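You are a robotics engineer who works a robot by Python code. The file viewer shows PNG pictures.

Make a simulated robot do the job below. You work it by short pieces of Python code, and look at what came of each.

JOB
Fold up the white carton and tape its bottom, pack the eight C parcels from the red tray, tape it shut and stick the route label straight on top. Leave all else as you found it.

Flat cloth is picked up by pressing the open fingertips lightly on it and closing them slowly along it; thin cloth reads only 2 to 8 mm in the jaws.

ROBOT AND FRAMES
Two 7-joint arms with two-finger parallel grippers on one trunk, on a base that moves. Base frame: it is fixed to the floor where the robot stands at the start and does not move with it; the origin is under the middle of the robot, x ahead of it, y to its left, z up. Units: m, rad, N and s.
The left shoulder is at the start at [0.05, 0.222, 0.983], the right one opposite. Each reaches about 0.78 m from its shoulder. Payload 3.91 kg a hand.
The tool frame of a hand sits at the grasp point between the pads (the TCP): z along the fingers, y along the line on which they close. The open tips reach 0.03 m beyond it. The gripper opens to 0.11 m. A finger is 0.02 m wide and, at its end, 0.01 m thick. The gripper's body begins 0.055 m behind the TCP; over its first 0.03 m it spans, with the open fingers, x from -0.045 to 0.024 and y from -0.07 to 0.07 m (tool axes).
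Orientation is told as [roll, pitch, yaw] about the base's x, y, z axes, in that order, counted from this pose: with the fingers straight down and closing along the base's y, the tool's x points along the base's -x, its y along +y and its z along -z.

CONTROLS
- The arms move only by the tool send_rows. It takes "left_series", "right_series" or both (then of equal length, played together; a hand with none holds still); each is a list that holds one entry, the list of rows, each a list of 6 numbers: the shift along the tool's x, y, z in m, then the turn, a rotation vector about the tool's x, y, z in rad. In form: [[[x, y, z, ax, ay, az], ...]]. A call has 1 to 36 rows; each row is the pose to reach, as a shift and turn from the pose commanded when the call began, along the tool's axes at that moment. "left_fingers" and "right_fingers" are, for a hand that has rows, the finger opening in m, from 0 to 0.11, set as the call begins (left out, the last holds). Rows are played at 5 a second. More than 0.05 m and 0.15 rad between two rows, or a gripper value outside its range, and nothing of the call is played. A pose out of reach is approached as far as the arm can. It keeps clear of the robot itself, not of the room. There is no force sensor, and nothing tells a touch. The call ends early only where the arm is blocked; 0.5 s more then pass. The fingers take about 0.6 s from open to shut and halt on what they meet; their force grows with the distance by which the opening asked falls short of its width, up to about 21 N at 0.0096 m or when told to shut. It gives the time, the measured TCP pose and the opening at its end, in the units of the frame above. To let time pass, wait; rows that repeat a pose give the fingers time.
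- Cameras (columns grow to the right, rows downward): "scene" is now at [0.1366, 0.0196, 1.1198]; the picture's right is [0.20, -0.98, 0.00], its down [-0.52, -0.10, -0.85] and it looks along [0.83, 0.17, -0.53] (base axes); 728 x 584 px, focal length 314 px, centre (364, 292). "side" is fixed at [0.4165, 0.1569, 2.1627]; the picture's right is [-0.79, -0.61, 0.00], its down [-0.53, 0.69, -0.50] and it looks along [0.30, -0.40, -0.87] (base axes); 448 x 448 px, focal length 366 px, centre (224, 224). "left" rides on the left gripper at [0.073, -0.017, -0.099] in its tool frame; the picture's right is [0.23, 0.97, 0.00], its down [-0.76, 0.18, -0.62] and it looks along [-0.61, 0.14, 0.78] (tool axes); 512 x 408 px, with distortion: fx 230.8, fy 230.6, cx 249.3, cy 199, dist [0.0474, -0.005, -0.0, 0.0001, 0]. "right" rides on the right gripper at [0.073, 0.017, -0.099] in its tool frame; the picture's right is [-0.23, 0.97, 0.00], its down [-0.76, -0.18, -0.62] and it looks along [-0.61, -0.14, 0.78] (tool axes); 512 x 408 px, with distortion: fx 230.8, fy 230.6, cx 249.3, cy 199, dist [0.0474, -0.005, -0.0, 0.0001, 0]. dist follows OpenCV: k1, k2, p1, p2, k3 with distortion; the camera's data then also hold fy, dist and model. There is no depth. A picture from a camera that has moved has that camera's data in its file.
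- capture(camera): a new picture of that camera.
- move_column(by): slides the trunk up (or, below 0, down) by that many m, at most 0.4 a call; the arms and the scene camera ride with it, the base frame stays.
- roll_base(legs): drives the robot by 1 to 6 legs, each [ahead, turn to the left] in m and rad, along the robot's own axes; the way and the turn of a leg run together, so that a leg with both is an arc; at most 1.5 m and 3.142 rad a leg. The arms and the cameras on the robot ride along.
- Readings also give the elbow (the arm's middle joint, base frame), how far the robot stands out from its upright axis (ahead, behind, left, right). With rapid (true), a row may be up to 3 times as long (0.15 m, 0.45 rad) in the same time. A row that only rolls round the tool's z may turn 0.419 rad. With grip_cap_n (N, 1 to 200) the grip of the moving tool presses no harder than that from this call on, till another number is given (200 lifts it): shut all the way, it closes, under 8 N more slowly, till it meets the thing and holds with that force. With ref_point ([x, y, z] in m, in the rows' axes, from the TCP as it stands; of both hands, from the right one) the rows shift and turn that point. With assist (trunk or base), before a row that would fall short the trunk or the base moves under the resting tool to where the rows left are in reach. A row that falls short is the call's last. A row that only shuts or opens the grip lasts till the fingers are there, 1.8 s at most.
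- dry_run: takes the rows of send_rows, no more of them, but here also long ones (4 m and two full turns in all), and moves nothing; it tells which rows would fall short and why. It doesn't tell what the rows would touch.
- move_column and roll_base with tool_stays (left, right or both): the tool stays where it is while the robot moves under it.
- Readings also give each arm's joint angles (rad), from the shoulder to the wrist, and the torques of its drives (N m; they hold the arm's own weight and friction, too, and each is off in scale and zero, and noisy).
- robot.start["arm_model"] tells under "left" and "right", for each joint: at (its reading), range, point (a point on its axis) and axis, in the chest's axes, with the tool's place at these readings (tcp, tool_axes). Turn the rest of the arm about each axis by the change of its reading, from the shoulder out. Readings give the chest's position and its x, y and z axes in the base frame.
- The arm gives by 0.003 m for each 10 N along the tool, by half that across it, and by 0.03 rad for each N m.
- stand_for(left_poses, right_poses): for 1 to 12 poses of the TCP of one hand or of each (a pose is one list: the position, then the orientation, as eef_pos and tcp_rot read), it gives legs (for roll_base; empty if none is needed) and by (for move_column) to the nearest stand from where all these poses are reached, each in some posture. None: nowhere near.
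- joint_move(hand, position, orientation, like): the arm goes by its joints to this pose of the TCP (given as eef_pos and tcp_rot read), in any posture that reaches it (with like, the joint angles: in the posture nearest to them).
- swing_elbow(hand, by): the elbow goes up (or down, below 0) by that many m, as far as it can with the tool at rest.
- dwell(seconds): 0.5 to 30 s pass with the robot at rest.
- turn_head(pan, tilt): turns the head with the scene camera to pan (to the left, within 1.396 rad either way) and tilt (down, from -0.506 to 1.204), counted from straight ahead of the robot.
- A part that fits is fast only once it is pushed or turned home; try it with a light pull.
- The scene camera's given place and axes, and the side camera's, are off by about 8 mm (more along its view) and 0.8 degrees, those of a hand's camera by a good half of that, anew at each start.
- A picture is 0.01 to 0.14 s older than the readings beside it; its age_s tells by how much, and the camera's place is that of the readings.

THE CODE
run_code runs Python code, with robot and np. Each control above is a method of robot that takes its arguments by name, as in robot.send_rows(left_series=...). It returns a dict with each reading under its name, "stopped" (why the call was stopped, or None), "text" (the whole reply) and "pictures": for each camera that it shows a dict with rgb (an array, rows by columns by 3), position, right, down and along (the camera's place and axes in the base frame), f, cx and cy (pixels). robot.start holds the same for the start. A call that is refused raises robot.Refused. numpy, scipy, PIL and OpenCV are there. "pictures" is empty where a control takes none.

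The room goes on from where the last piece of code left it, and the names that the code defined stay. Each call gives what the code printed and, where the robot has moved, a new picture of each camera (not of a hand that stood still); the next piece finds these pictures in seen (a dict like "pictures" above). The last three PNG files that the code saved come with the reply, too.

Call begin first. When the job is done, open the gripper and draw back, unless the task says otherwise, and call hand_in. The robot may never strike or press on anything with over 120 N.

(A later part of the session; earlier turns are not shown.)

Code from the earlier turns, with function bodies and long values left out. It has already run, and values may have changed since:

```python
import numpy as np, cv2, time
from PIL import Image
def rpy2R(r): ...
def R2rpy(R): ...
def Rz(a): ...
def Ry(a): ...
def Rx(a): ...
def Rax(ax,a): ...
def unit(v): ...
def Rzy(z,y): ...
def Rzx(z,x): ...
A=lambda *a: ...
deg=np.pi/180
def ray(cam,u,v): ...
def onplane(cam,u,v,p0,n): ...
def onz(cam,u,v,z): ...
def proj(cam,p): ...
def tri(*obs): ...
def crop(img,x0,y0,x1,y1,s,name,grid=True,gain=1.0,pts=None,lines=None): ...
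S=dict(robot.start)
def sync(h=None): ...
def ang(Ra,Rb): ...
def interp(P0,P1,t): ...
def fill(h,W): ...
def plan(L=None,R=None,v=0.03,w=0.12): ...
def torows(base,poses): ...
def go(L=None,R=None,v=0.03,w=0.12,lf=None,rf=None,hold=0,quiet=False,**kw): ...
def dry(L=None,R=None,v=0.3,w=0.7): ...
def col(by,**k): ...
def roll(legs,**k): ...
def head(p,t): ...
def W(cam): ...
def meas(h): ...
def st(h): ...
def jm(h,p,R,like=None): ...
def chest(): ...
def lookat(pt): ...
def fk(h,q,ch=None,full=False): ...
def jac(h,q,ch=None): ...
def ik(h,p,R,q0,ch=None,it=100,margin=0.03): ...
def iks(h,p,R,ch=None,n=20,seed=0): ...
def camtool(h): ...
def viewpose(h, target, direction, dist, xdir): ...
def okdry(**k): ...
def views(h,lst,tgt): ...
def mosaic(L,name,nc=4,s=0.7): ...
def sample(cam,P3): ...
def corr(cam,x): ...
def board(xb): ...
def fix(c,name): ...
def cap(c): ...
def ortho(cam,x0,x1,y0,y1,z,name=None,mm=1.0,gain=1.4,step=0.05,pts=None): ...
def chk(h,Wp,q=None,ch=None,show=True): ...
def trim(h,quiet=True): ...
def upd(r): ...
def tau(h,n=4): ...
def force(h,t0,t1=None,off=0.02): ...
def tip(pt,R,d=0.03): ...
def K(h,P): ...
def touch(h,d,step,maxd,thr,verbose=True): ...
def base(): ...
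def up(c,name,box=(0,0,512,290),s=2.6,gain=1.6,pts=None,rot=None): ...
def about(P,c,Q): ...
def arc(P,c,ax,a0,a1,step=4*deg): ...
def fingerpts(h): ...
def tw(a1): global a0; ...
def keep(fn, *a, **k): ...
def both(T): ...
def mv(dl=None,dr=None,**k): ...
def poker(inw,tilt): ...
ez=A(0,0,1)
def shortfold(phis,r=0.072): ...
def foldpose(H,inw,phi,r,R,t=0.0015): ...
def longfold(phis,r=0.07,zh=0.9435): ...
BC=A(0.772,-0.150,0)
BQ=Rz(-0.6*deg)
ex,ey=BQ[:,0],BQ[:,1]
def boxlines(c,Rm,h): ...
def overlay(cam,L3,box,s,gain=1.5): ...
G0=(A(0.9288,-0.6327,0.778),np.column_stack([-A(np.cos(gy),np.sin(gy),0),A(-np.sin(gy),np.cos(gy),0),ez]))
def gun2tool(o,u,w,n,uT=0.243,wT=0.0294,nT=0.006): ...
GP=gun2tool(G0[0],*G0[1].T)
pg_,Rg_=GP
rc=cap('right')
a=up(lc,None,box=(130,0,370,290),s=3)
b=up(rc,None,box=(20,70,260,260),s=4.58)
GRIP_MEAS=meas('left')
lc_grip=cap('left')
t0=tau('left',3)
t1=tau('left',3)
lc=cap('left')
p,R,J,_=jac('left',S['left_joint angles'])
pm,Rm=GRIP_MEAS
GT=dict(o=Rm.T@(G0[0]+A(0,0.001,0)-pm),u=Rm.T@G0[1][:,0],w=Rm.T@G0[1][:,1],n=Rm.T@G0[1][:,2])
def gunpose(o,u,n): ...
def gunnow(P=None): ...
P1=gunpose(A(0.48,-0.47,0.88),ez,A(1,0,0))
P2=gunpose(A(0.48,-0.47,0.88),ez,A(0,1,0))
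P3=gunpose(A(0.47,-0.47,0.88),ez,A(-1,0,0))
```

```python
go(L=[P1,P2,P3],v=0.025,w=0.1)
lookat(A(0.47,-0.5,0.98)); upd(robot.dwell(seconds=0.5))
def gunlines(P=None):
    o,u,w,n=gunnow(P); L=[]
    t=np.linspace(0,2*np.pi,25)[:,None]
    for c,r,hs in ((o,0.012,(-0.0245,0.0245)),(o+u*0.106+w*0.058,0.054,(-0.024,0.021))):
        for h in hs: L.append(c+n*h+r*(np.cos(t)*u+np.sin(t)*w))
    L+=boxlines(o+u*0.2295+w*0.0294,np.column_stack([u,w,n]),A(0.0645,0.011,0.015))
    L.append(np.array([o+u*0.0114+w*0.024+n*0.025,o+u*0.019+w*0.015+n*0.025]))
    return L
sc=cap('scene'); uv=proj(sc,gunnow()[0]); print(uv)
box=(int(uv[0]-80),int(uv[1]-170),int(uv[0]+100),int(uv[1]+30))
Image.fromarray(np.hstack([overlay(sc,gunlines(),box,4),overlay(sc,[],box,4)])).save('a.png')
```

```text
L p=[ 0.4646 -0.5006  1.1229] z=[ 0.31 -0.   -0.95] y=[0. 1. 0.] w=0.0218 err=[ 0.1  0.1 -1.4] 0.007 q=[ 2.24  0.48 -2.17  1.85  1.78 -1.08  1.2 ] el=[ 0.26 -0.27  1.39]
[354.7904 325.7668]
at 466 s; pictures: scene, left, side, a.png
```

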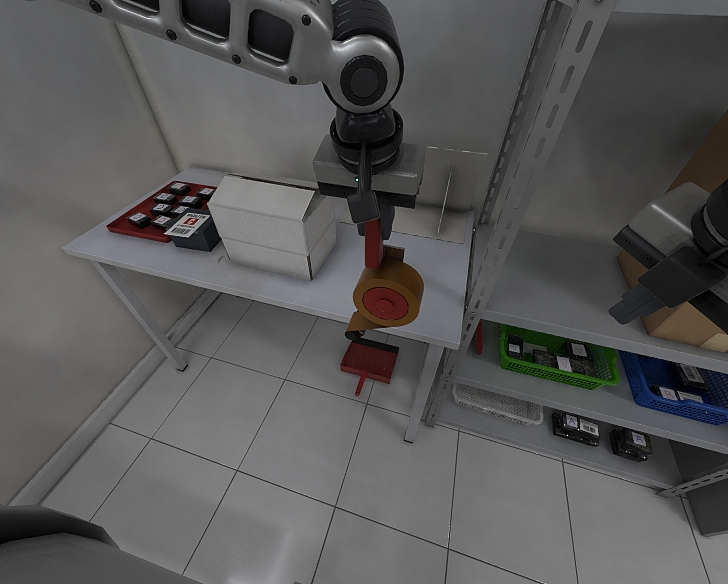

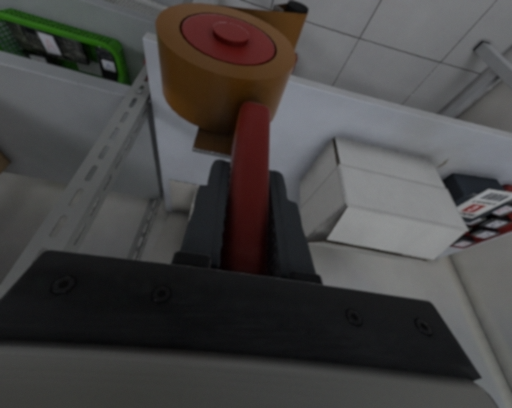

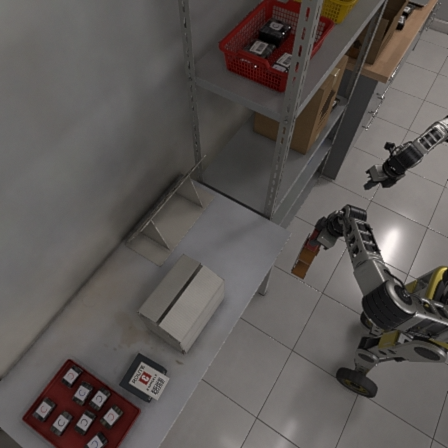

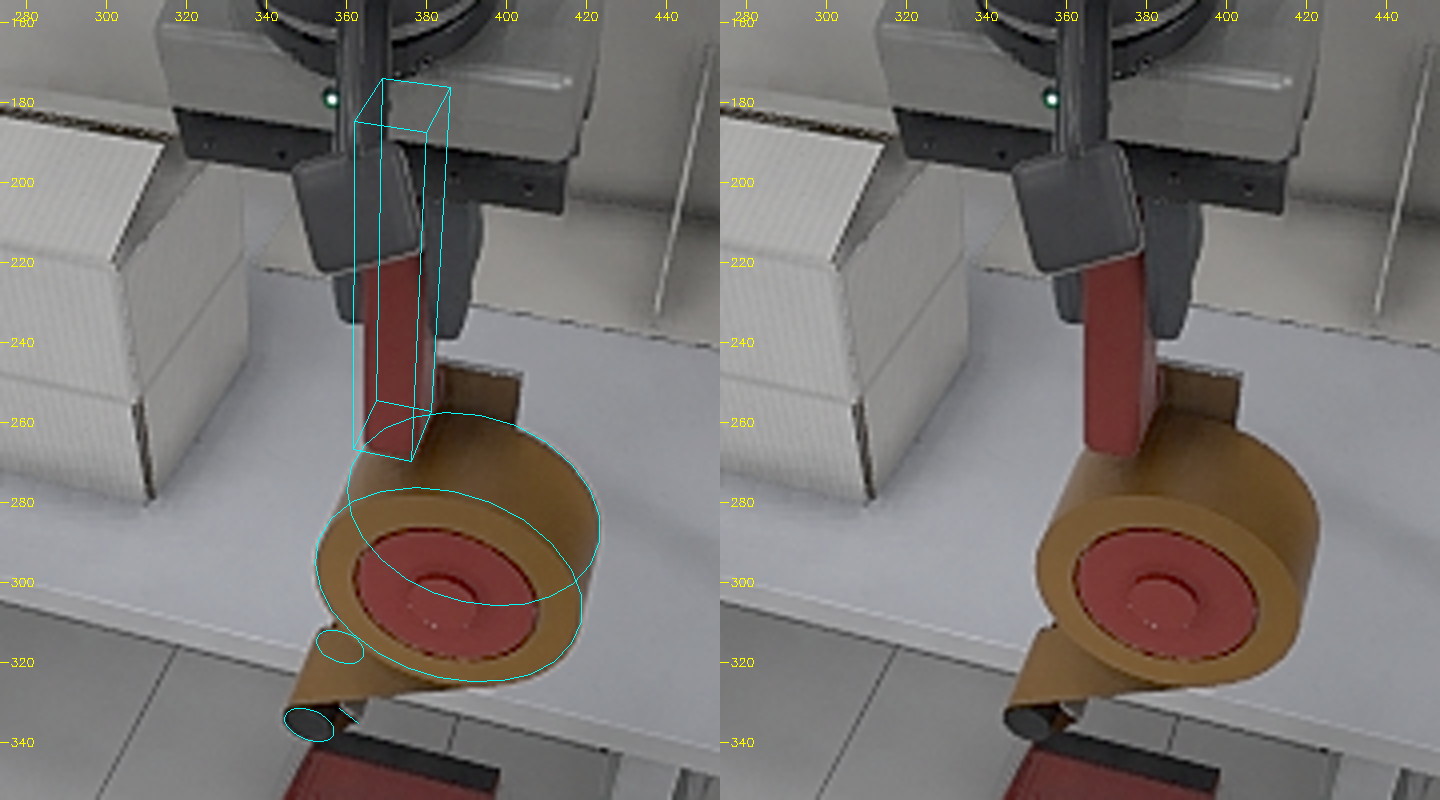

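```python
go(L=gunpose(A(0.47,-0.52,0.95),ez,A(-1,0,0)))
o,u,w,n=gunnow(); GC=[]
for d,dist,xd in [(A(0.35,1,-0.15),0.23,A(0,0,1)),(A(1,0.9,-0.2),0.22,A(0,0,1))]:
    PR=viewpose('right',o+A(0,0,0.01),d,dist,xd); print(PR[0],PR[1][:,2])
    W_=[(PR[0]-PR[1][:,2]*0.06,PR[1]),PR]
    if okdry(R=W_):
        go(R=W_,rf=0.11); upd(robot.dwell(seconds=0.5)); c=cap('right'); GC.append(c); uv=proj(c,o)
        up(c,'ab'[len(GC)-1]+'.png',box=(uv[0]-90,uv[1]-90,uv[0]+90,uv[1]+70),s=6)
        go(R=W_[0],quiet=True)
```

```text
L p=[ 0.4637 -0.55    1.1935] z=[ 0.31 -0.   -0.95] y=[-0.01  1.   -0.  ] w=0.0218 err=[-0.8  0.7 -0.8] 0.004 q=[ 2.31  0.35 -2.04  1.7   1.95 -1.22  1.17] el=[ 0.26 -0.31  1.42]
[ 0.4138 -0.6249  0.9366] [0.3254 0.9297 0.1726]
R p=[ 0.4137 -0.6241  0.9368] z=[0.32 0.93 0.17] y=[ 0.94 -0.33  0.  ] w=0.1098 err=[-0.1  0.8  0.2] 0.003 q=[ 0.8   0.68 -1.66  1.54 -2.43 -0.73  0.17] el=[ 0.23 -1.01  1.06]
[ 0.3771 -0.579   0.9359] [0.733  0.6597 0.1658]
R p=[ 0.3767 -0.5774  0.9349] z=[0.73 0.66 0.17] y=[ 0.67 -0.74  0.  ] w=0.1098 err=[-0.4  1.6 -1. ] 0.005 q=[ 0.22  0.48 -1.2   1.76 -1.83 -0.56 -0.94] el=[ 0.12 -0.96  0.97]
at 477 s; pictures: scene, right, left, side, a.png, b.png
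```

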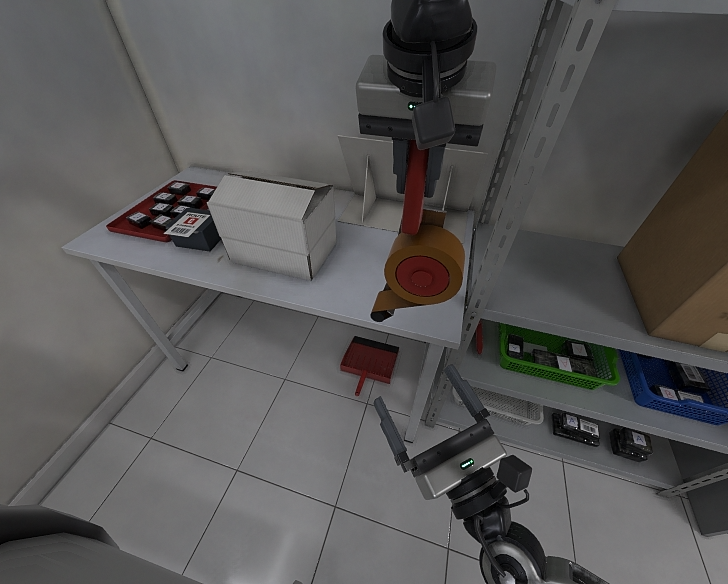

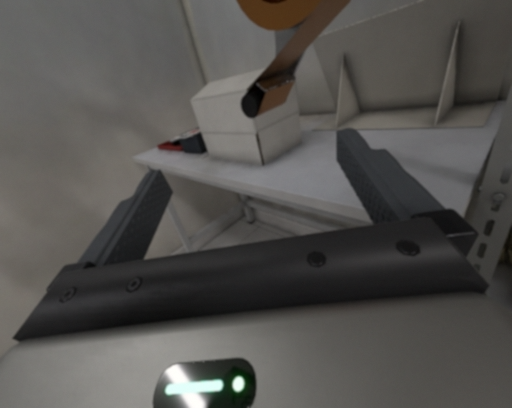

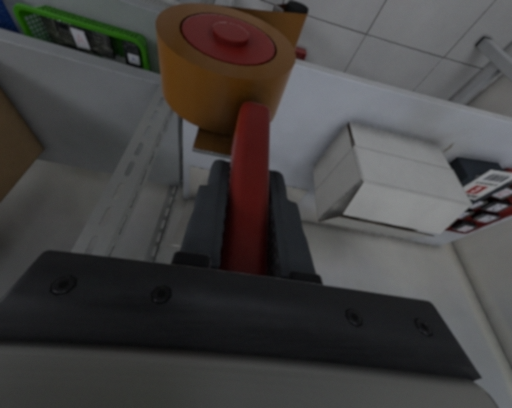

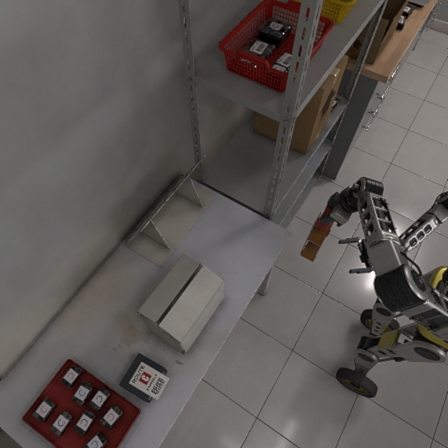

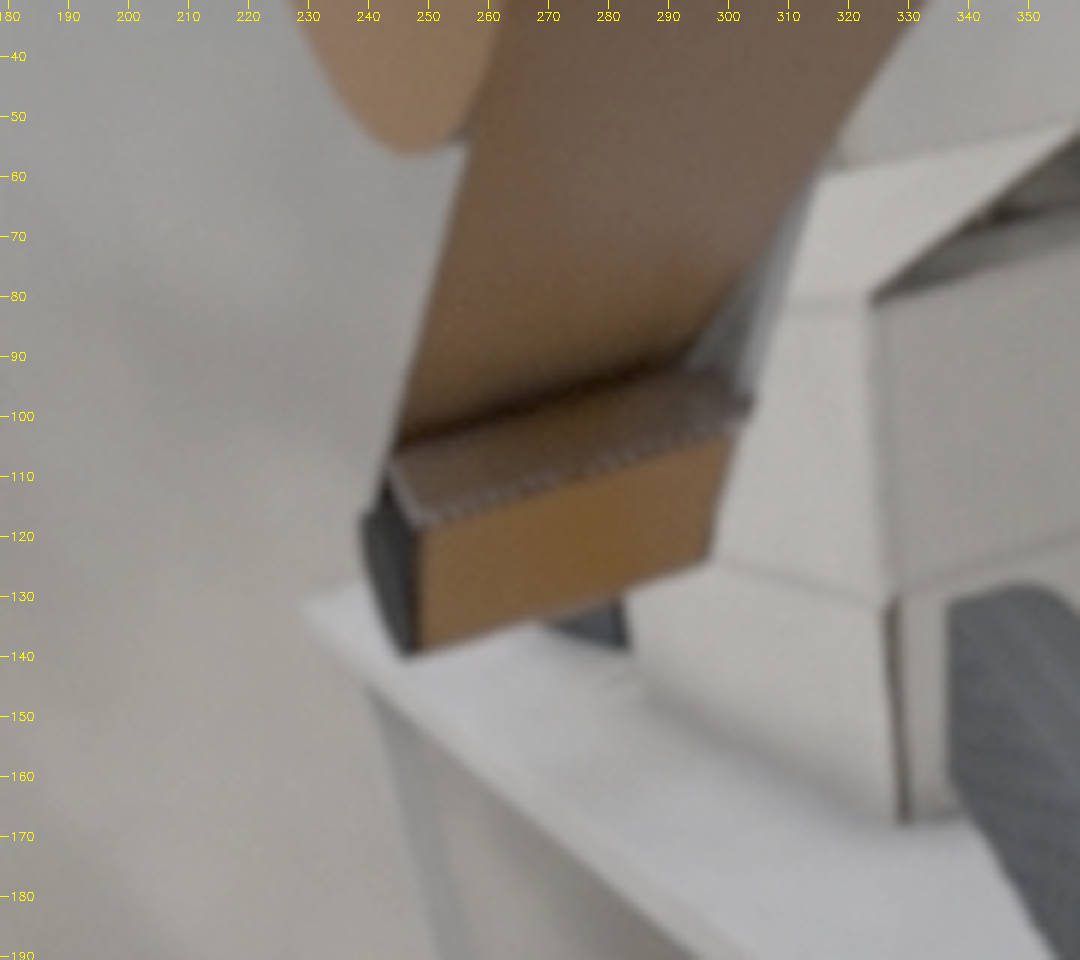

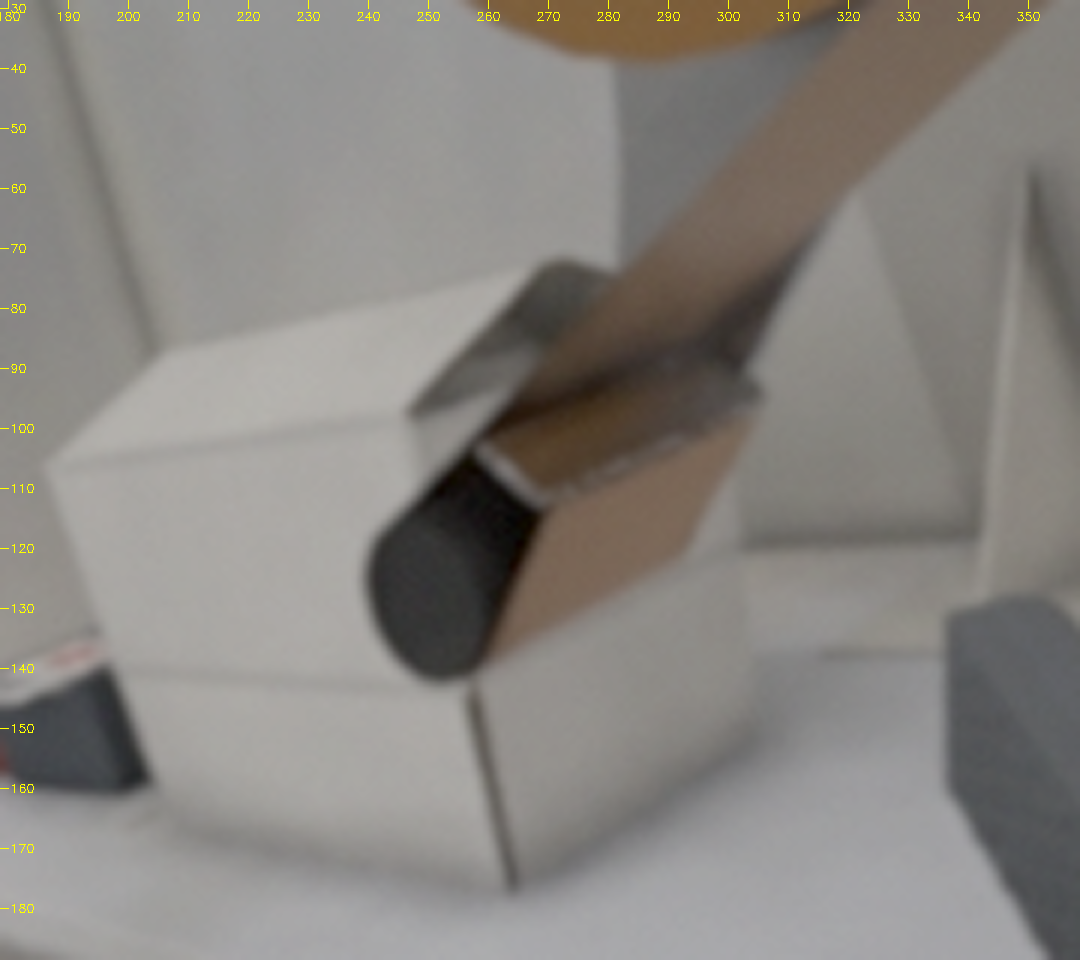

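```python
o,u,w,n=gunnow(); Mg=np.array([u,w,n])
for nm,ob in dict(tipN=((GC[0],249,117.5),(GC[1],268.5,112.5)),tipF=((GC[0],303,100),(GC[1],305,95.5)),rootN=((GC[0],244,107.5),(GC[1],259,103.5)),roller=((GC[0],244,128.5),(GC[1],251.3,128))).items():
    p,e=tri(*ob); print(nm,Mg@(p-o),e)
for uv in [(240,126),(262.3,130),(252,142.3),(250,114.5)]: print(Mg@(onplane(GC[1],*uv,o+n*0.025,n)-o))
WR=[(A(0.33,-0.8,1.0),None),(A(0.36,-0.85,1.1),Rzx(A(0.5,0.2,-1),A(1,0,0)))]
if okdry(R=WR): go(R=WR,rf=0.0)
go(L=gunpose(A(0.40,-0.47,1.02),ez,A(-1,0,0)))
print(S['stands out'])
```

```text
tipN [0.0121 0.023  0.0243] [0.0003 0.0003]
tipF [ 0.0129  0.0236 -0.0248] [0.0006 0.0006]
rootN [0.0195 0.0154 0.0247] [0.0005 0.0005]
roller [0.001  0.0022 0.0259] [0.0001 0.0001]
[ 0.0026 -0.0123  0.025 ]
[-0.0012  0.0136  0.025 ]
[-0.0119 -0.0018  0.025 ]
[0.0116 0.0033 0.025 ]
right hand would fall short: row 2, 3 (row 2: joint 4 at its end (1 is at the shoulder); short by 0.02 m and 0.227 rad; another posture of the arm reaches the last pose; with assist the robot looks for a place from which the rows are in reach)
L p=[ 0.3936 -0.4981  1.2636] z=[ 0.31 -0.   -0.95] y=[-0.  1. -0.] w=0.0218 err=[-0.9  2.7 -0.7] 0.004 q=[ 2.52  0.58 -1.97  1.9   2.07 -1.39  1.15] el=[ 0.19 -0.25  1.44]
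[0.424, 0.293, 0.437, 0.446]
at 478 s; pictures: scene, left, side
```

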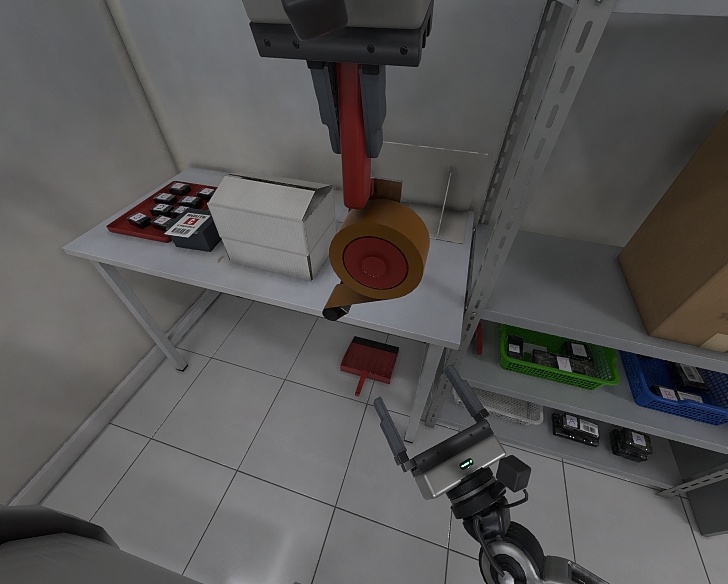

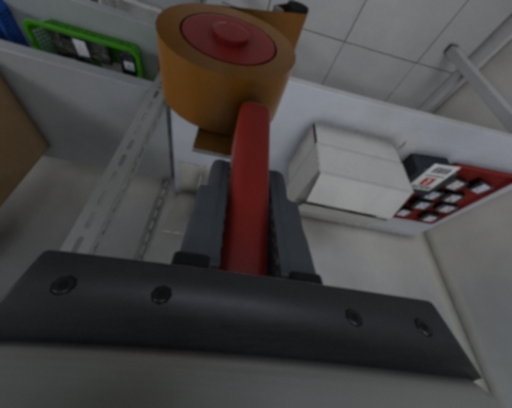

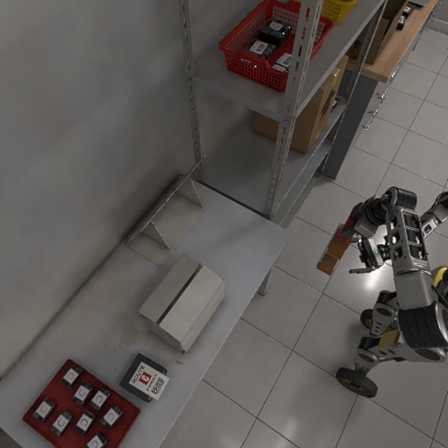

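```python
def holdR(az,el): return Rzx(A(np.cos(el)*np.cos(az),np.cos(el)*np.sin(az),-np.sin(el)),ez)
WR=[(A(0.38,-0.78,0.98),None),(A(0.44,-0.80,1.09),holdR(20*deg,35*deg))]
if okdry(R=WR):
    go(R=WR,rf=0.08); head(0,0.8)
    b=base(); roll([[0,np.pi/2-b[2]-0.02]]); b=base(); print(b)
    roll([[-0.15-b[1],0]]); b=base(); print(b)
    roll([[0,-b[2]+0.02]]); print(base())
```

```text
R p=[ 0.4386 -0.8003  1.0896] z=[ 0.77  0.28 -0.57] y=[ 0.34 -0.94 -0.  ] w=0.0800 err=[-1.4 -0.3 -0.4] 0.005 q=[ 1.03  1.22 -1.15  2.42  0.6  -1.04 -2.11] el=[ 0.17 -1.11  1.18]
base [0.0503, -0.6168, 1.635] [0.482, 0.293, 0.437, 0.558]
[-0.0037 -0.6188  1.5477]
base [0.0198, -0.1637, 1.638] [0.481, 0.293, 0.437, 0.558]
[ 0.0055 -0.1648  1.5507]
base [0.023, -0.1598, 0.083] [0.481, 0.293, 0.437, 0.558]
[ 0.009  -0.1612 -0.0043]
at 494 s; pictures: scene, right, left, side
```

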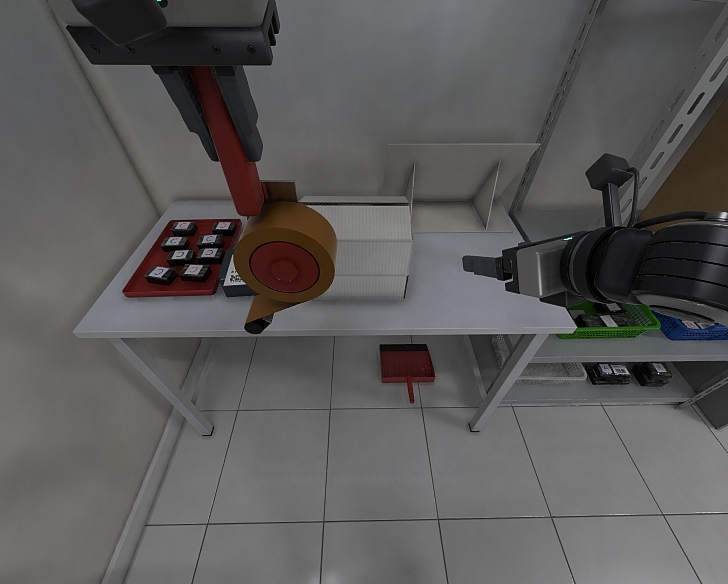

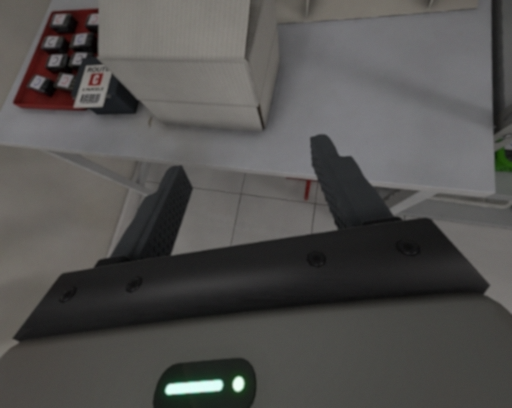

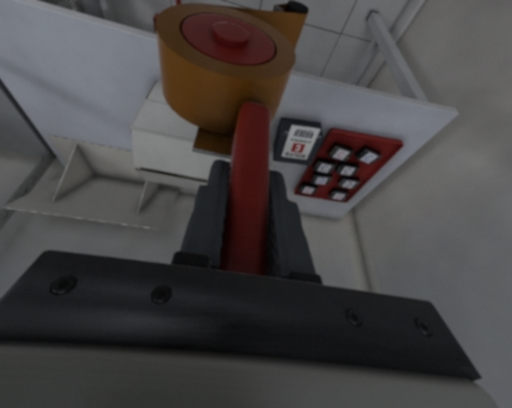

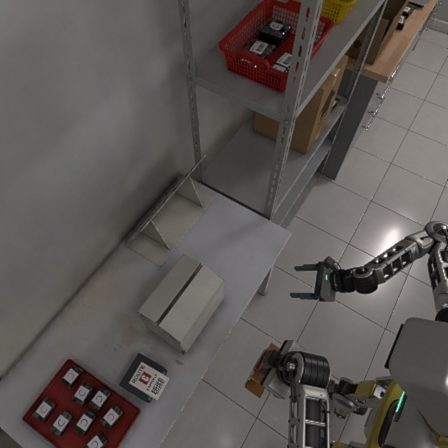

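```python
from scipy.spatial import cKDTree
def boxpts(lo,hi,st=0.008):
    g=[np.linspace(a,b,max(2,int((b-a)/st)+1)) for a,b in zip(lo,hi)]
    P=np.array(np.meshgrid(*g,indexing='ij')).reshape(3,-1).T
    return P[((np.abs(P-lo)<1e-9)|(np.abs(P-hi)<1e-9)).any(1)]
def cylpts(a,b,r,st=0.01):
    a,b=np.array(a,float),np.array(b,float); d=unit(b-a); e1=unit(np.cross(d,[0.3,0.5,0.81])); e2=np.cross(d,e1)
    t=np.linspace(0,2*np.pi,max(8,int(2*np.pi*r/st)),endpoint=False)[:,None]; ring=np.cos(t)*e1+np.sin(t)*e2
    P=[a+(b-a)*s+ring*r for s in np.linspace(0,1,max(2,int(np.linalg.norm(b-a)/st)+1))]
    for f in (0.33,0.66): P+=[a+ring*r*f,b+ring*r*f]
    return np.vstack(P)
def handpts(h,P,w,fingers=True):
    s=-1 if h=='left' else 1
    L=[boxpts(A(-0.024,-0.07,-0.115),A(0.024,0.07,-0.055)),boxpts(A(-0.047,-0.02,-0.11),A(-0.024,0.02,-0.055)),cylpts([0,0,-0.115],[0,0,-0.23],0.043),
       boxpts(A(0.062,s*0.02-0.02,-0.13),A(0.105,s*0.02+0.02,-0.088))]
    if fingers:
        for k in(-1,1):
            L.append(boxpts(A(-0.01,min(k*w/2,k*(w/2+0.01)),0.005),A(0.01,max(k*w/2,k*(w/2+0.01)),0.03),0.005))
            L.append(boxpts(A(-0.011,min(k*w/2,k*(w/2+0.018)),-0.055),A(0.011,max(k*w/2,k*(w/2+0.018)),0.005),0.006))
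    return P[0]+np.vstack(L)@P[1].T
def armpts(h,q,ch):
    pts=fk(h,q,ch,True)[2]; return np.vstack([cylpts(pts[1],pts[3],0.052,0.02),cylpts(pts[3],pts[5],0.045,0.02)])
def gunpts(P):
    o,u,w,n=gunnow(P); M=np.array([u,w,n])
    L=[cylpts([0,0,-0.025],[0,0,0.025],0.0125,0.005),cylpts([0.106,0.058,-0.027],[0.106,0.058,0.028],0.054),boxpts(A(0.165,0.018,-0.015),A(0.294,0.04,0.015)),boxpts(A(0.012,0.012,-0.027),A(0.18,0.03,-0.024)),boxpts(A(0.012,0.015,-0.025),A(0.02,0.0235,0.025),0.005)]
    return o+np.vstack(L)@M
def dmin(P,Q): return round(float(cKDTree(P).query(Q)[0].min()),3)
ZT=0.944; HLEN=0.1325; RR_=0.0125
def gp(s,z,lam,dx=0.0):
    return gunpose(BC+ey*s+ez*z+ex*dx,ez*np.cos(lam*deg)+ey*np.sin(lam*deg),-ex)
def holdpose(dx,s,z,az,el):
    R=BQ@holdR(az*deg,el*deg); return tip(BC+ex*dx+ey*s+ez*z+R[:,0]*0.01,R)
H1=holdpose(0,0.04,ZT,20,35); H2=holdpose(-0.064,0.0,ZT,0,35)
path=[(-HLEN-0.04,ZT+0.05,8,H1),(-HLEN-RR_,ZT-0.05,8,H1),(-HLEN-RR_,ZT,8,H1),(-HLEN+0.05,ZT+RR_,8,H1),(-HLEN+0.05,ZT+RR_,45,H2),(0,ZT+RR_,48,H2),(HLEN,ZT+RR_,50,H2),(HLEN+RR_,ZT-0.06,50,H2),(HLEN+0.02,ZT-0.06,20,H2)]
for bx in (0.27,0.33):
    ch=(A(bx,-0.161,1.234),np.eye(3)); ql=np.array(S['left_joint angles']); qr=np.array(S['right_joint angles']); print('base',bx)
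    for s,z,lam,H in path:
        P=gp(s,z,lam); ql,o1=ik('left',*P,ql,ch); qr,o2=ik('right',*H,qr,ch)
        Rp=np.vstack([handpts('right',H,0.08),armpts('right',qr,ch)]); Lp=np.vstack([handpts('left',P,0.022),armpts('left',ql,ch)])
        print(o1,o2,np.round(ql,2),np.round(qr,2),dmin(gunpts(P),Rp),dmin(Lp,Rp))
```

```text
base 0.27
True True [ 2.17 -0.32 -1.89  0.8   2.12 -1.36  1.08] [ 0.92  0.29 -1.4   1.82  0.08 -1.25 -1.94] 0.11 0.159
True True [ 2.09 -0.19 -2.01  1.15  2.01 -1.1   1.25] [ 0.92  0.29 -1.4   1.82  0.08 -1.25 -1.94] 0.084 0.064
True True [ 2.15 -0.19 -1.95  1.08  2.07 -1.21  1.18] [ 0.92  0.29 -1.4   1.82  0.08 -1.25 -1.94] 0.084 0.105
True True [ 2.21  0.01 -1.96  1.3   2.06 -1.18  1.18] [ 0.92  0.29 -1.4   1.82  0.08 -1.25 -1.94] 0.033 0.071
True True [ 1.95  0.82 -1.92  1.82  2.07 -0.64  0.92] [ 0.79  0.23 -1.43  1.98 -0.14 -1.74 -1.72] 0.034 0.102
True True [ 1.85  1.07 -1.84  1.78  2.23 -0.78  0.58] [ 0.79  0.23 -1.43  1.98 -0.14 -1.74 -1.72] 0.039 0.155
True True [ 1.77  1.26 -1.77  1.51  2.44 -1.08  0.17] [ 0.79  0.23 -1.43  1.98 -0.14 -1.74 -1.72] 0.076 0.231
True True [ 1.61  1.26 -1.81  1.46  2.51 -0.99 -0.03] [ 0.79  0.23 -1.43  1.98 -0.14 -1.74 -1.72] 0.09 0.23
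True True [ 2.    0.99 -1.94  1.78  1.84 -1.06  0.78] [ 0.79  0.23 -1.43  1.98 -0.14 -1.74 -1.72] 0.047 0.172
base 0.33
True True [ 2.3  -0.23 -1.86  1.14  2.14 -1.29  1.29] [ 0.86  0.31 -1.46  2.   -0.01 -1.41 -1.88] 0.094 0.159
True True [ 2.21 -0.15 -2.    1.43  2.01 -1.03  1.45] [ 0.86  0.31 -1.46  2.   -0.01 -1.41 -1.88] 0.084 0.064
True True [ 2.27 -0.14 -1.93  1.36  2.07 -1.14  1.38] [ 0.86  0.31 -1.46  2.   -0.01 -1.41 -1.88] 0.084 0.105
True True [ 2.32  0.07 -1.95  1.56  2.06 -1.13  1.36] [ 0.86  0.31 -1.46  2.   -0.01 -1.41 -1.88] 0.033 0.071
True True [ 2.1   0.91 -2.04  2.07  1.95 -0.56  1.11] [ 0.71  0.21 -1.52  2.12 -0.25 -1.9  -1.69] 0.034 0.102
True True [ 2.01  1.22 -1.98  2.03  2.16 -0.72  0.69] [ 0.71  0.21 -1.52  2.12 -0.25 -1.9  -1.69] 0.039 0.155
True True [ 1.96  1.46 -1.93  1.77  2.4  -1.05  0.23] [ 0.71  0.21 -1.52  2.12 -0.25 -1.9  -1.69] 0.076 0.205
True True [ 1.82  1.45 -2.02  1.72  2.47 -0.93  0.  ] [ 0.71  0.21 -1.52  2.12 -0.25 -1.9  -1.69] 0.09 0.204
True True [ 2.1   1.14 -1.98  2.04  1.77 -1.07  0.91] [ 0.71  0.21 -1.52  2.12 -0.25 -1.9  -1.69] 0.047 0.172
at 494 s; pictures: none, as the robot has not moved
```

```python
go(L=gunpose(A(0.42,0.05,1.03),ez*np.cos(0.3)+A(0,1,0)*np.sin(0.3),A(-1,0,0)),quiet=True)
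roll([[0.30,0]]); print(base()); head(0,0.9)
sc=cap('scene'); 
def cartonlines(zt=ZT,zb=None):
    zb=zt-0.106 if zb is None else zb
    return boxlines(BC+ez*(zt+zb)/2,BQ,A(0.0925,HLEN,(zt-zb)/2))
Image.fromarray(overlay(sc,cartonlines(),(250,220,490,420),5)).save('a.png')
WR=[(A(0.66,-0.33,1.06),None),(A(0.615,-0.17,0.975),holdR(20*deg,35*deg))]
print(dry(R=WR))
```

```text
base [0.3143, -0.1356, 0.08] [0.482, 0.293, 0.553, 0.558]
[ 0.3013 -0.1625 -0.0073]
right hand would fall short: row 1, 2 (row 1: joint 4 at its end (1 is at the shoulder); short by 0.061 m and 0.0 rad; another posture of the arm reaches the last pose; with assist the robot looks for a place from which the rows are in reach)
at 499 s; pictures: scene, right, left, side, a.png
```

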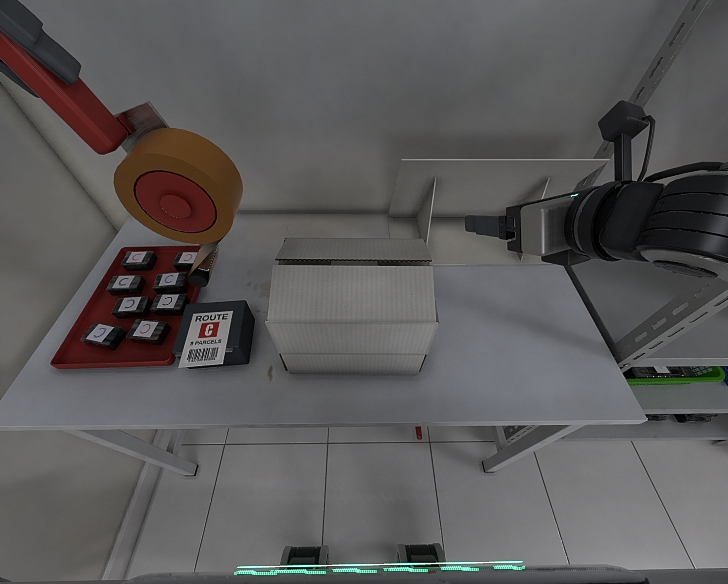

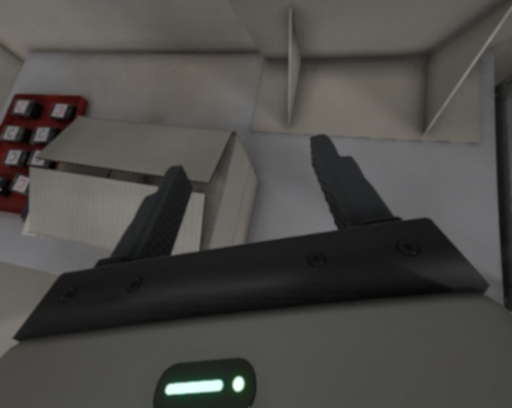

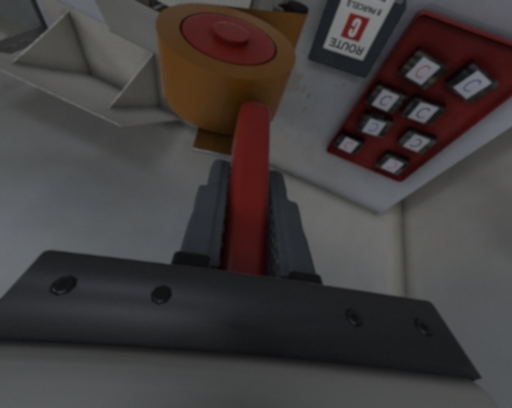

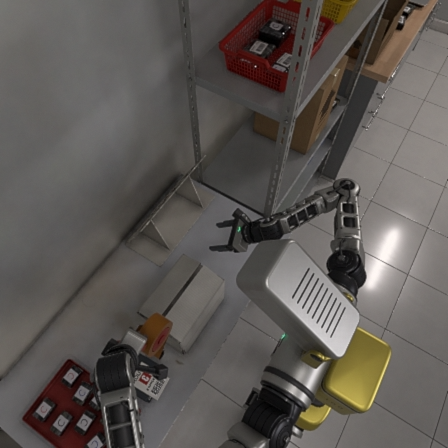

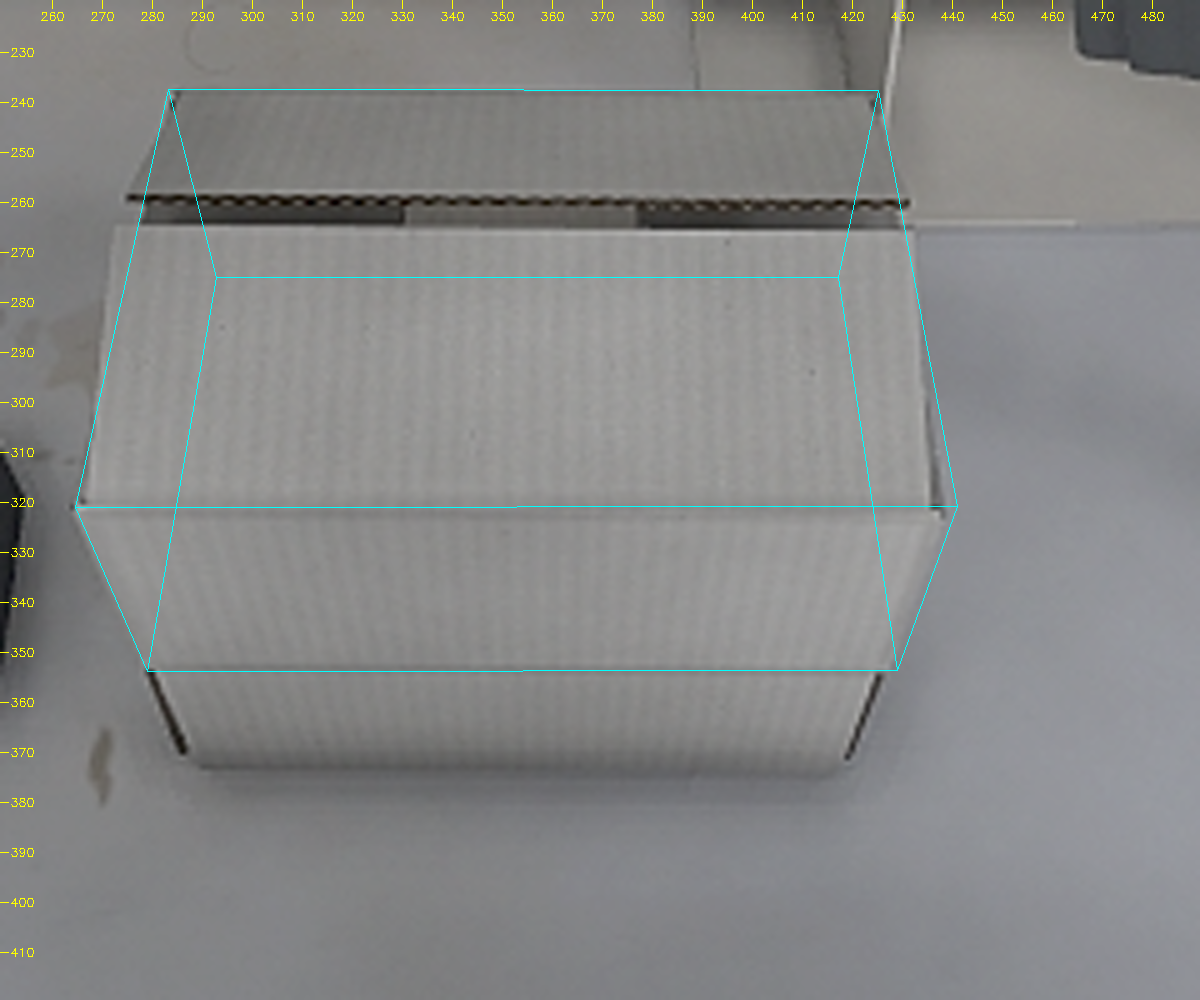

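```python
def fitbox(cam,uvs,z):
    global BC,BQ,ex,ey
    P=np.array([onz(cam,u,v,z) for u,v in uvs]); print(P)
    c=P.mean(0); d=(P[0]-P[1]+P[2]-P[3])/2; yaw=np.arctan2(-d[0],d[1])
    BC=A(c[0],c[1],0); BQ=Rz(yaw); ex,ey=BQ[:,0],BQ[:,1]; print(BC,yaw/deg,np.linalg.norm(d),(P[2]+P[3]-P[0]-P[1])/2)
fitbox(sc,[(264,321.3),(438.3,323),(283.7,238.3),(424.7,239.7)],0.9425)
WR=[(A(0.73,-0.2,1.05),None),(A(0.62,-0.15,0.975),holdR(20*deg,35*deg))]
WL=[gp(0.1,1.01,15),gp(-HLEN-0.04,1.01,8),gp(-HLEN-0.035,ZT-0.05,8)]
if okdry(R=WR):
    go(R=WR,v=0.02)
    if okdry(L=WL): go(L=WL,v=0.025)
print(gunnow()[0])
```

```text
[[ 0.6815 -0.0153  0.9425]
 [ 0.6753 -0.2774  0.9425]
 [ 0.8648 -0.0192  0.9425]
 [ 0.8589 -0.2821  0.9425]]
[ 0.7701 -0.1485  0.    ] -1.326532221875793 0.2625610520578336 [ 0.1834 -0.0043  0.    ]
R p=[ 0.6217 -0.1481  0.9767] z=[ 0.77  0.28 -0.57] y=[ 0.34 -0.94 -0.  ] w=0.0800 err=[1.7 1.9 1.7] 0.003 q=[ 0.78  0.37 -1.65  2.34 -0.2  -1.69 -1.78] el=[ 0.55 -0.47  1.03]
L p=[ 0.7601 -0.3121  1.141 ] z=[ 0.31 -0.15 -0.94] y=[ 0.02  0.99 -0.15] w=0.0218 err=[-0.8  0.2  0.8] 0.007 q=[ 2.15 -0.22 -2.    1.25  2.02 -1.07  1.36] el=[ 0.6  -0.03  1.38]
[ 0.767  -0.3167  0.8948]
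at 508 s; pictures: scene, right, left, side
```

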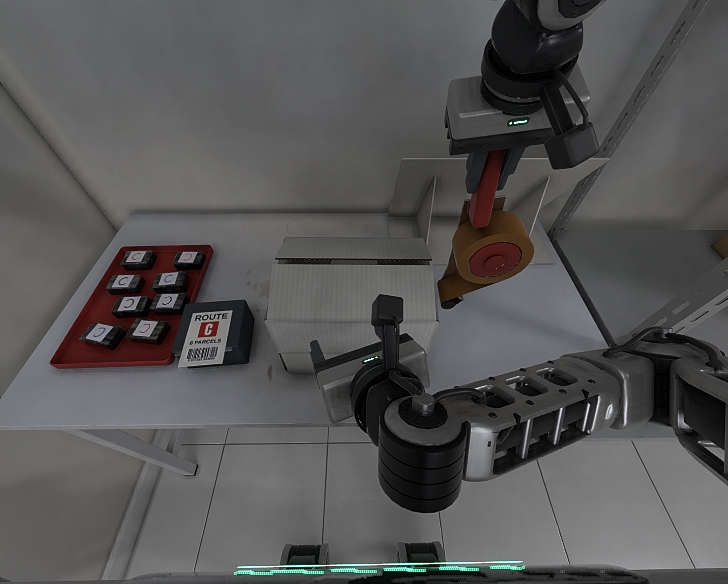

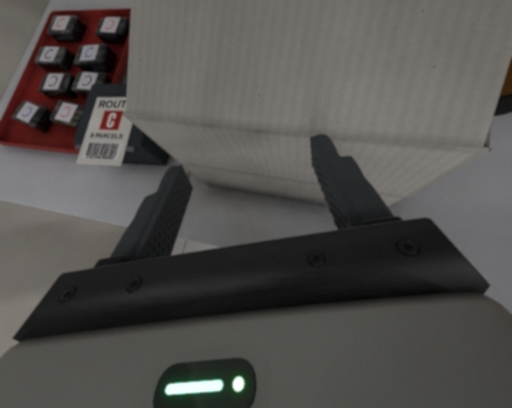

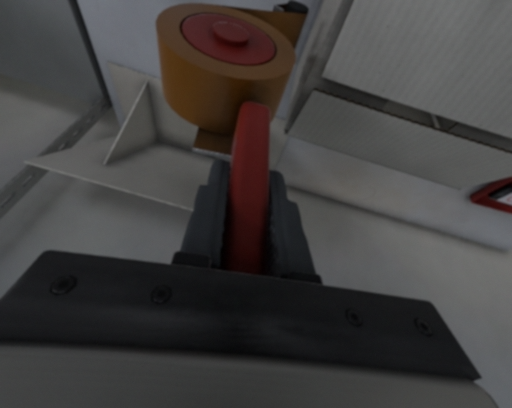

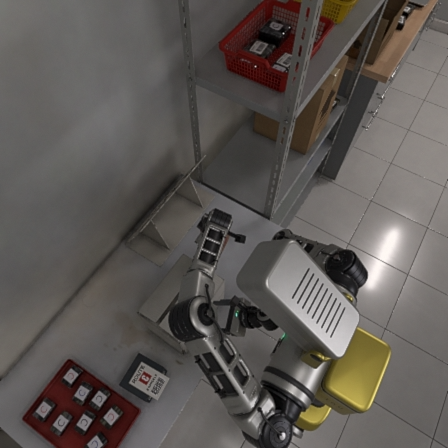

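```python
HLEN=0.1325
H1=holdpose(0,0.04,ZT,20,35)
go(R=[(A(0.63,-0.15,1.03),None),(H1[0]+A(0,0,0.05),H1[1])],v=0.02); trim('right')
tr0=tau('right',3)
go(R=(H1[0]+A(0,0,0.006),H1[1]),v=0.006); print(force('right',tr0))
for dz in (0.004,0.002,0,-0.002,-0.004,-0.006):
    go(R=(H1[0]+A(0,0,dz),H1[1]),quiet=True); F=force('right',tr0); print(dz,np.round(meas('right')[0]-H1[0],4),F)
    if F[2]<-9: break
rc=cap('right'); up(rc,'a.png'); sc=cap('scene'); crop(sc,250,180,560,400,4,'b.png',gain=1.4)
```

```text
R p=[ 0.7532 -0.1135  1.0192] z=[ 0.77  0.26 -0.58] y=[ 0.32 -0.95 -0.  ] w=0.0800 err=[-0.   1.  -0.2] 0.003 q=[ 0.97  0.27 -1.37  1.99  0.14 -1.47 -1.94] el=[ 0.59 -0.45  1.07]
R p=[ 0.7509 -0.115   0.9774] z=[ 0.78  0.27 -0.57] y=[ 0.33 -0.95  0.  ] w=0.0800 err=[-2.3 -0.5  2. ] 0.012 q=[ 0.9   0.29 -1.44  1.94  0.03 -1.38 -1.89] el=[ 0.58 -0.45  1.06]
[-0.0929  0.1274 -3.9285]
0.004 [-0.0008 -0.0004  0.0064] [-0.694   0.1076 -3.925 ]
0.002 [ 0.0003 -0.0001  0.0059] [-0.7916 -0.2484 -3.878 ]
0 [-0.0013  0.0002  0.0044] [-0.8943 -0.1383 -4.2365]
-0.002 [-0.0012 -0.0002  0.0014] [-0.9005 -0.1298 -4.3993]
-0.004 [-0.0003 -0.0009  0.0011] [-0.3521  0.1373 -4.9555]
-0.006 [-0.0003  0.0005 -0.0006] [-2.3714 -1.0821 -4.781 ]
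at 519 s; pictures: scene, right, side, a.png, b.png
```

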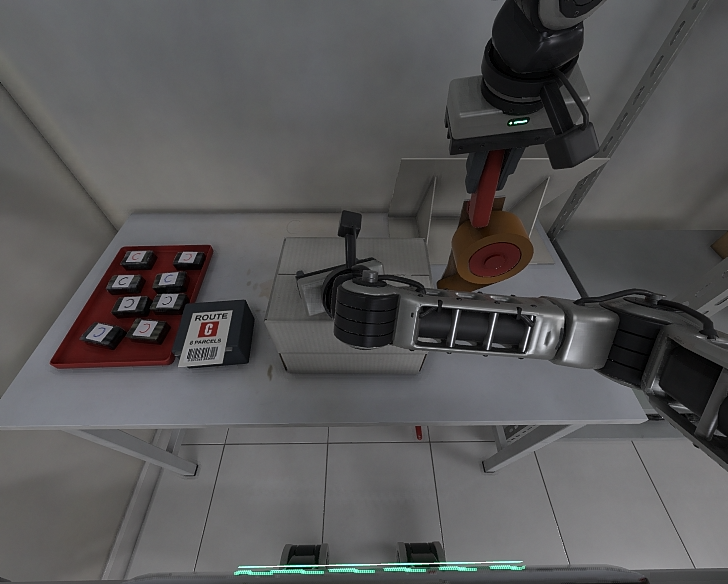

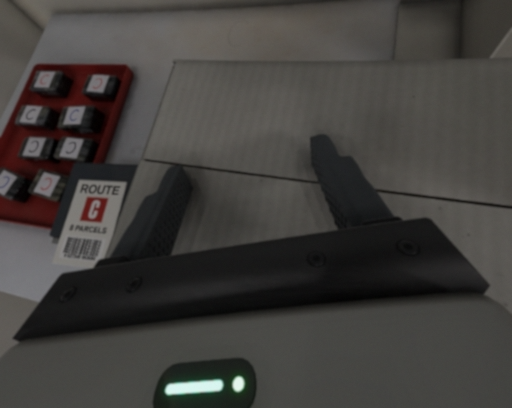

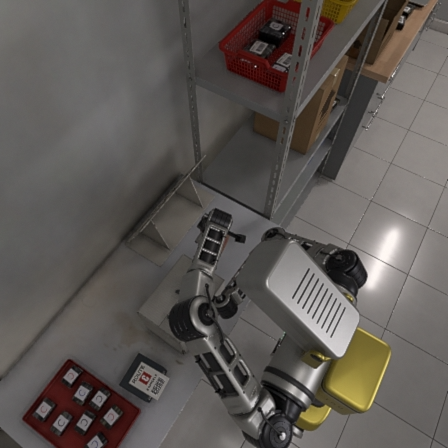

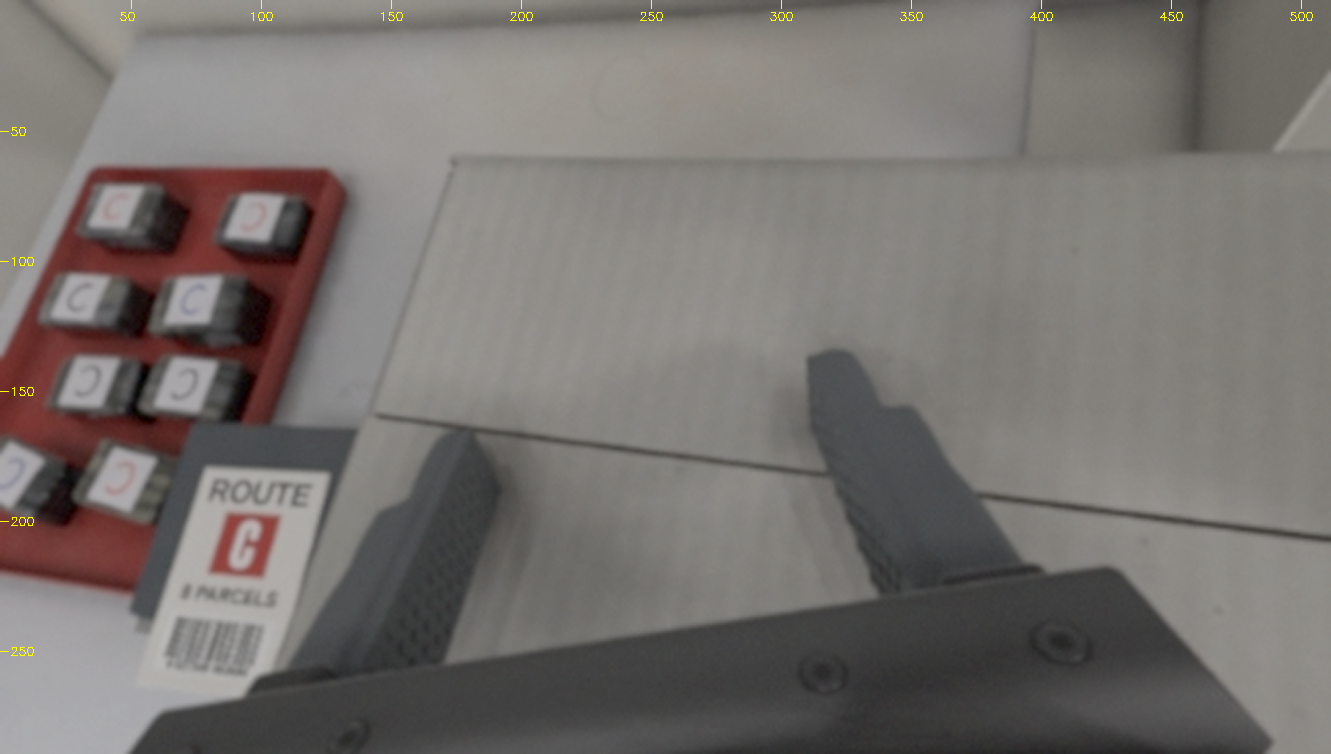

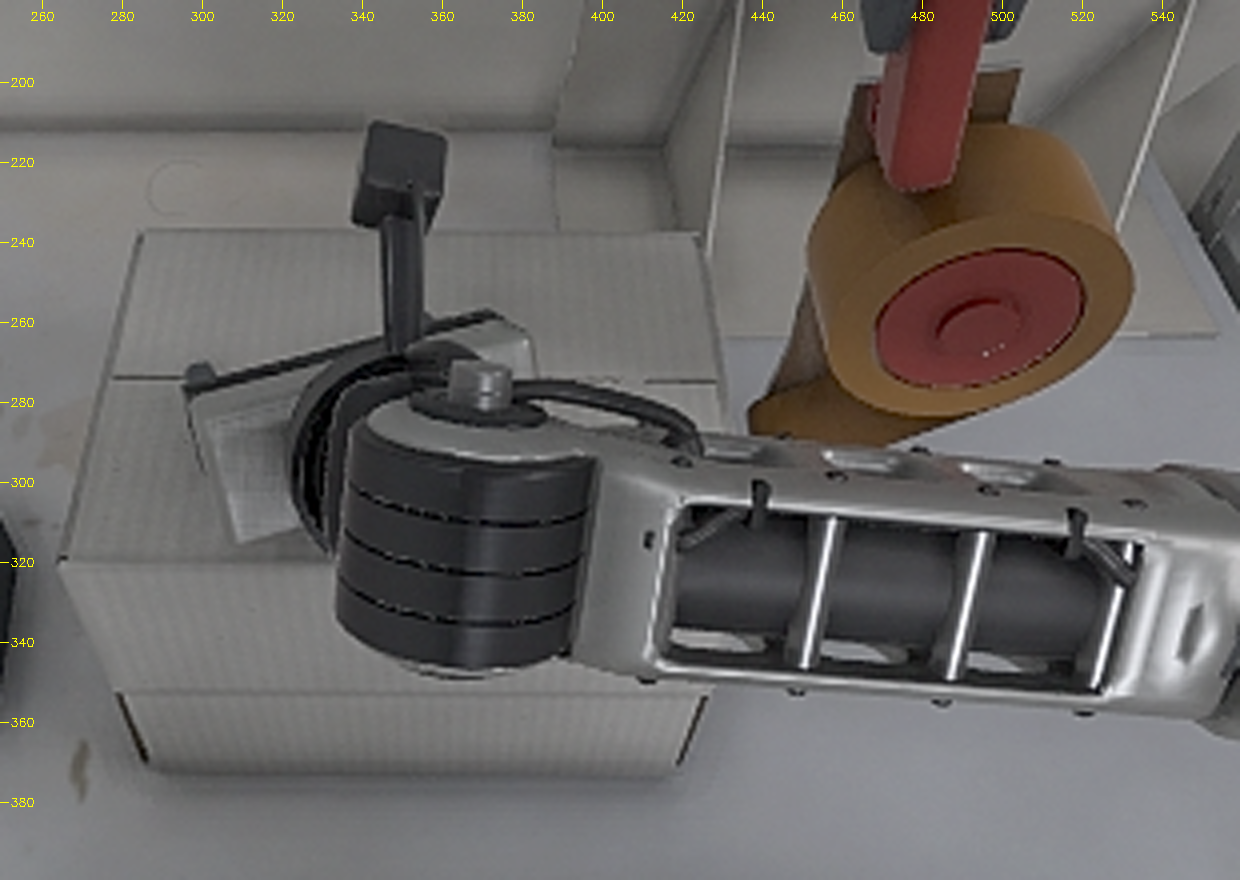

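```python
for dz in (-0.008,-0.010,-0.012,-0.014):
    go(R=(H1[0]+A(0,0,dz),H1[1]),quiet=True); F=force('right',tr0); print(dz,np.round(meas('right')[0]-H1[0],4),F)
    if F[2]<-9: break
r=upd(robot.swing_elbow(hand='right',by=-0.09)); print(st('right'))
lookat(A(0.77,-0.25,0.93)); upd(robot.dwell(seconds=0.5))
def view(pt,name='a.png',r=(110,90),s=5,lines=None,gain=1.4):
    sc=cap('scene'); uv=proj(sc,pt); box=(int(uv[0]-r[0]),int(uv[1]-r[1]),int(uv[0]+r[0]),int(uv[1]+r[1]))
    im=overlay(sc,lines or [],box,s,gain=gain)
    if name: Image.fromarray(im).save(name)
    return sc,im
sc,_=view(gunnow()[0]+A(0,0.03,0.03),lines=gunlines()[:2]+cartonlines())
```

```text
-0.008 [ 0.0001  0.0003 -0.0011] [ -0.5231   0.0278 -10.4406]
R p=[ 0.7535 -0.1134  0.9671] z=[ 0.79  0.27 -0.56] y=[ 0.32 -0.95  0.  ] w=0.0800 err=[0.3 1.1 5.7] 0.022 q=[ 0.36  0.08 -0.93  1.92 -0.25 -1.27 -2.46] el=[ 0.47 -0.39  0.96]
at 522 s; pictures: scene, side, a.png
```

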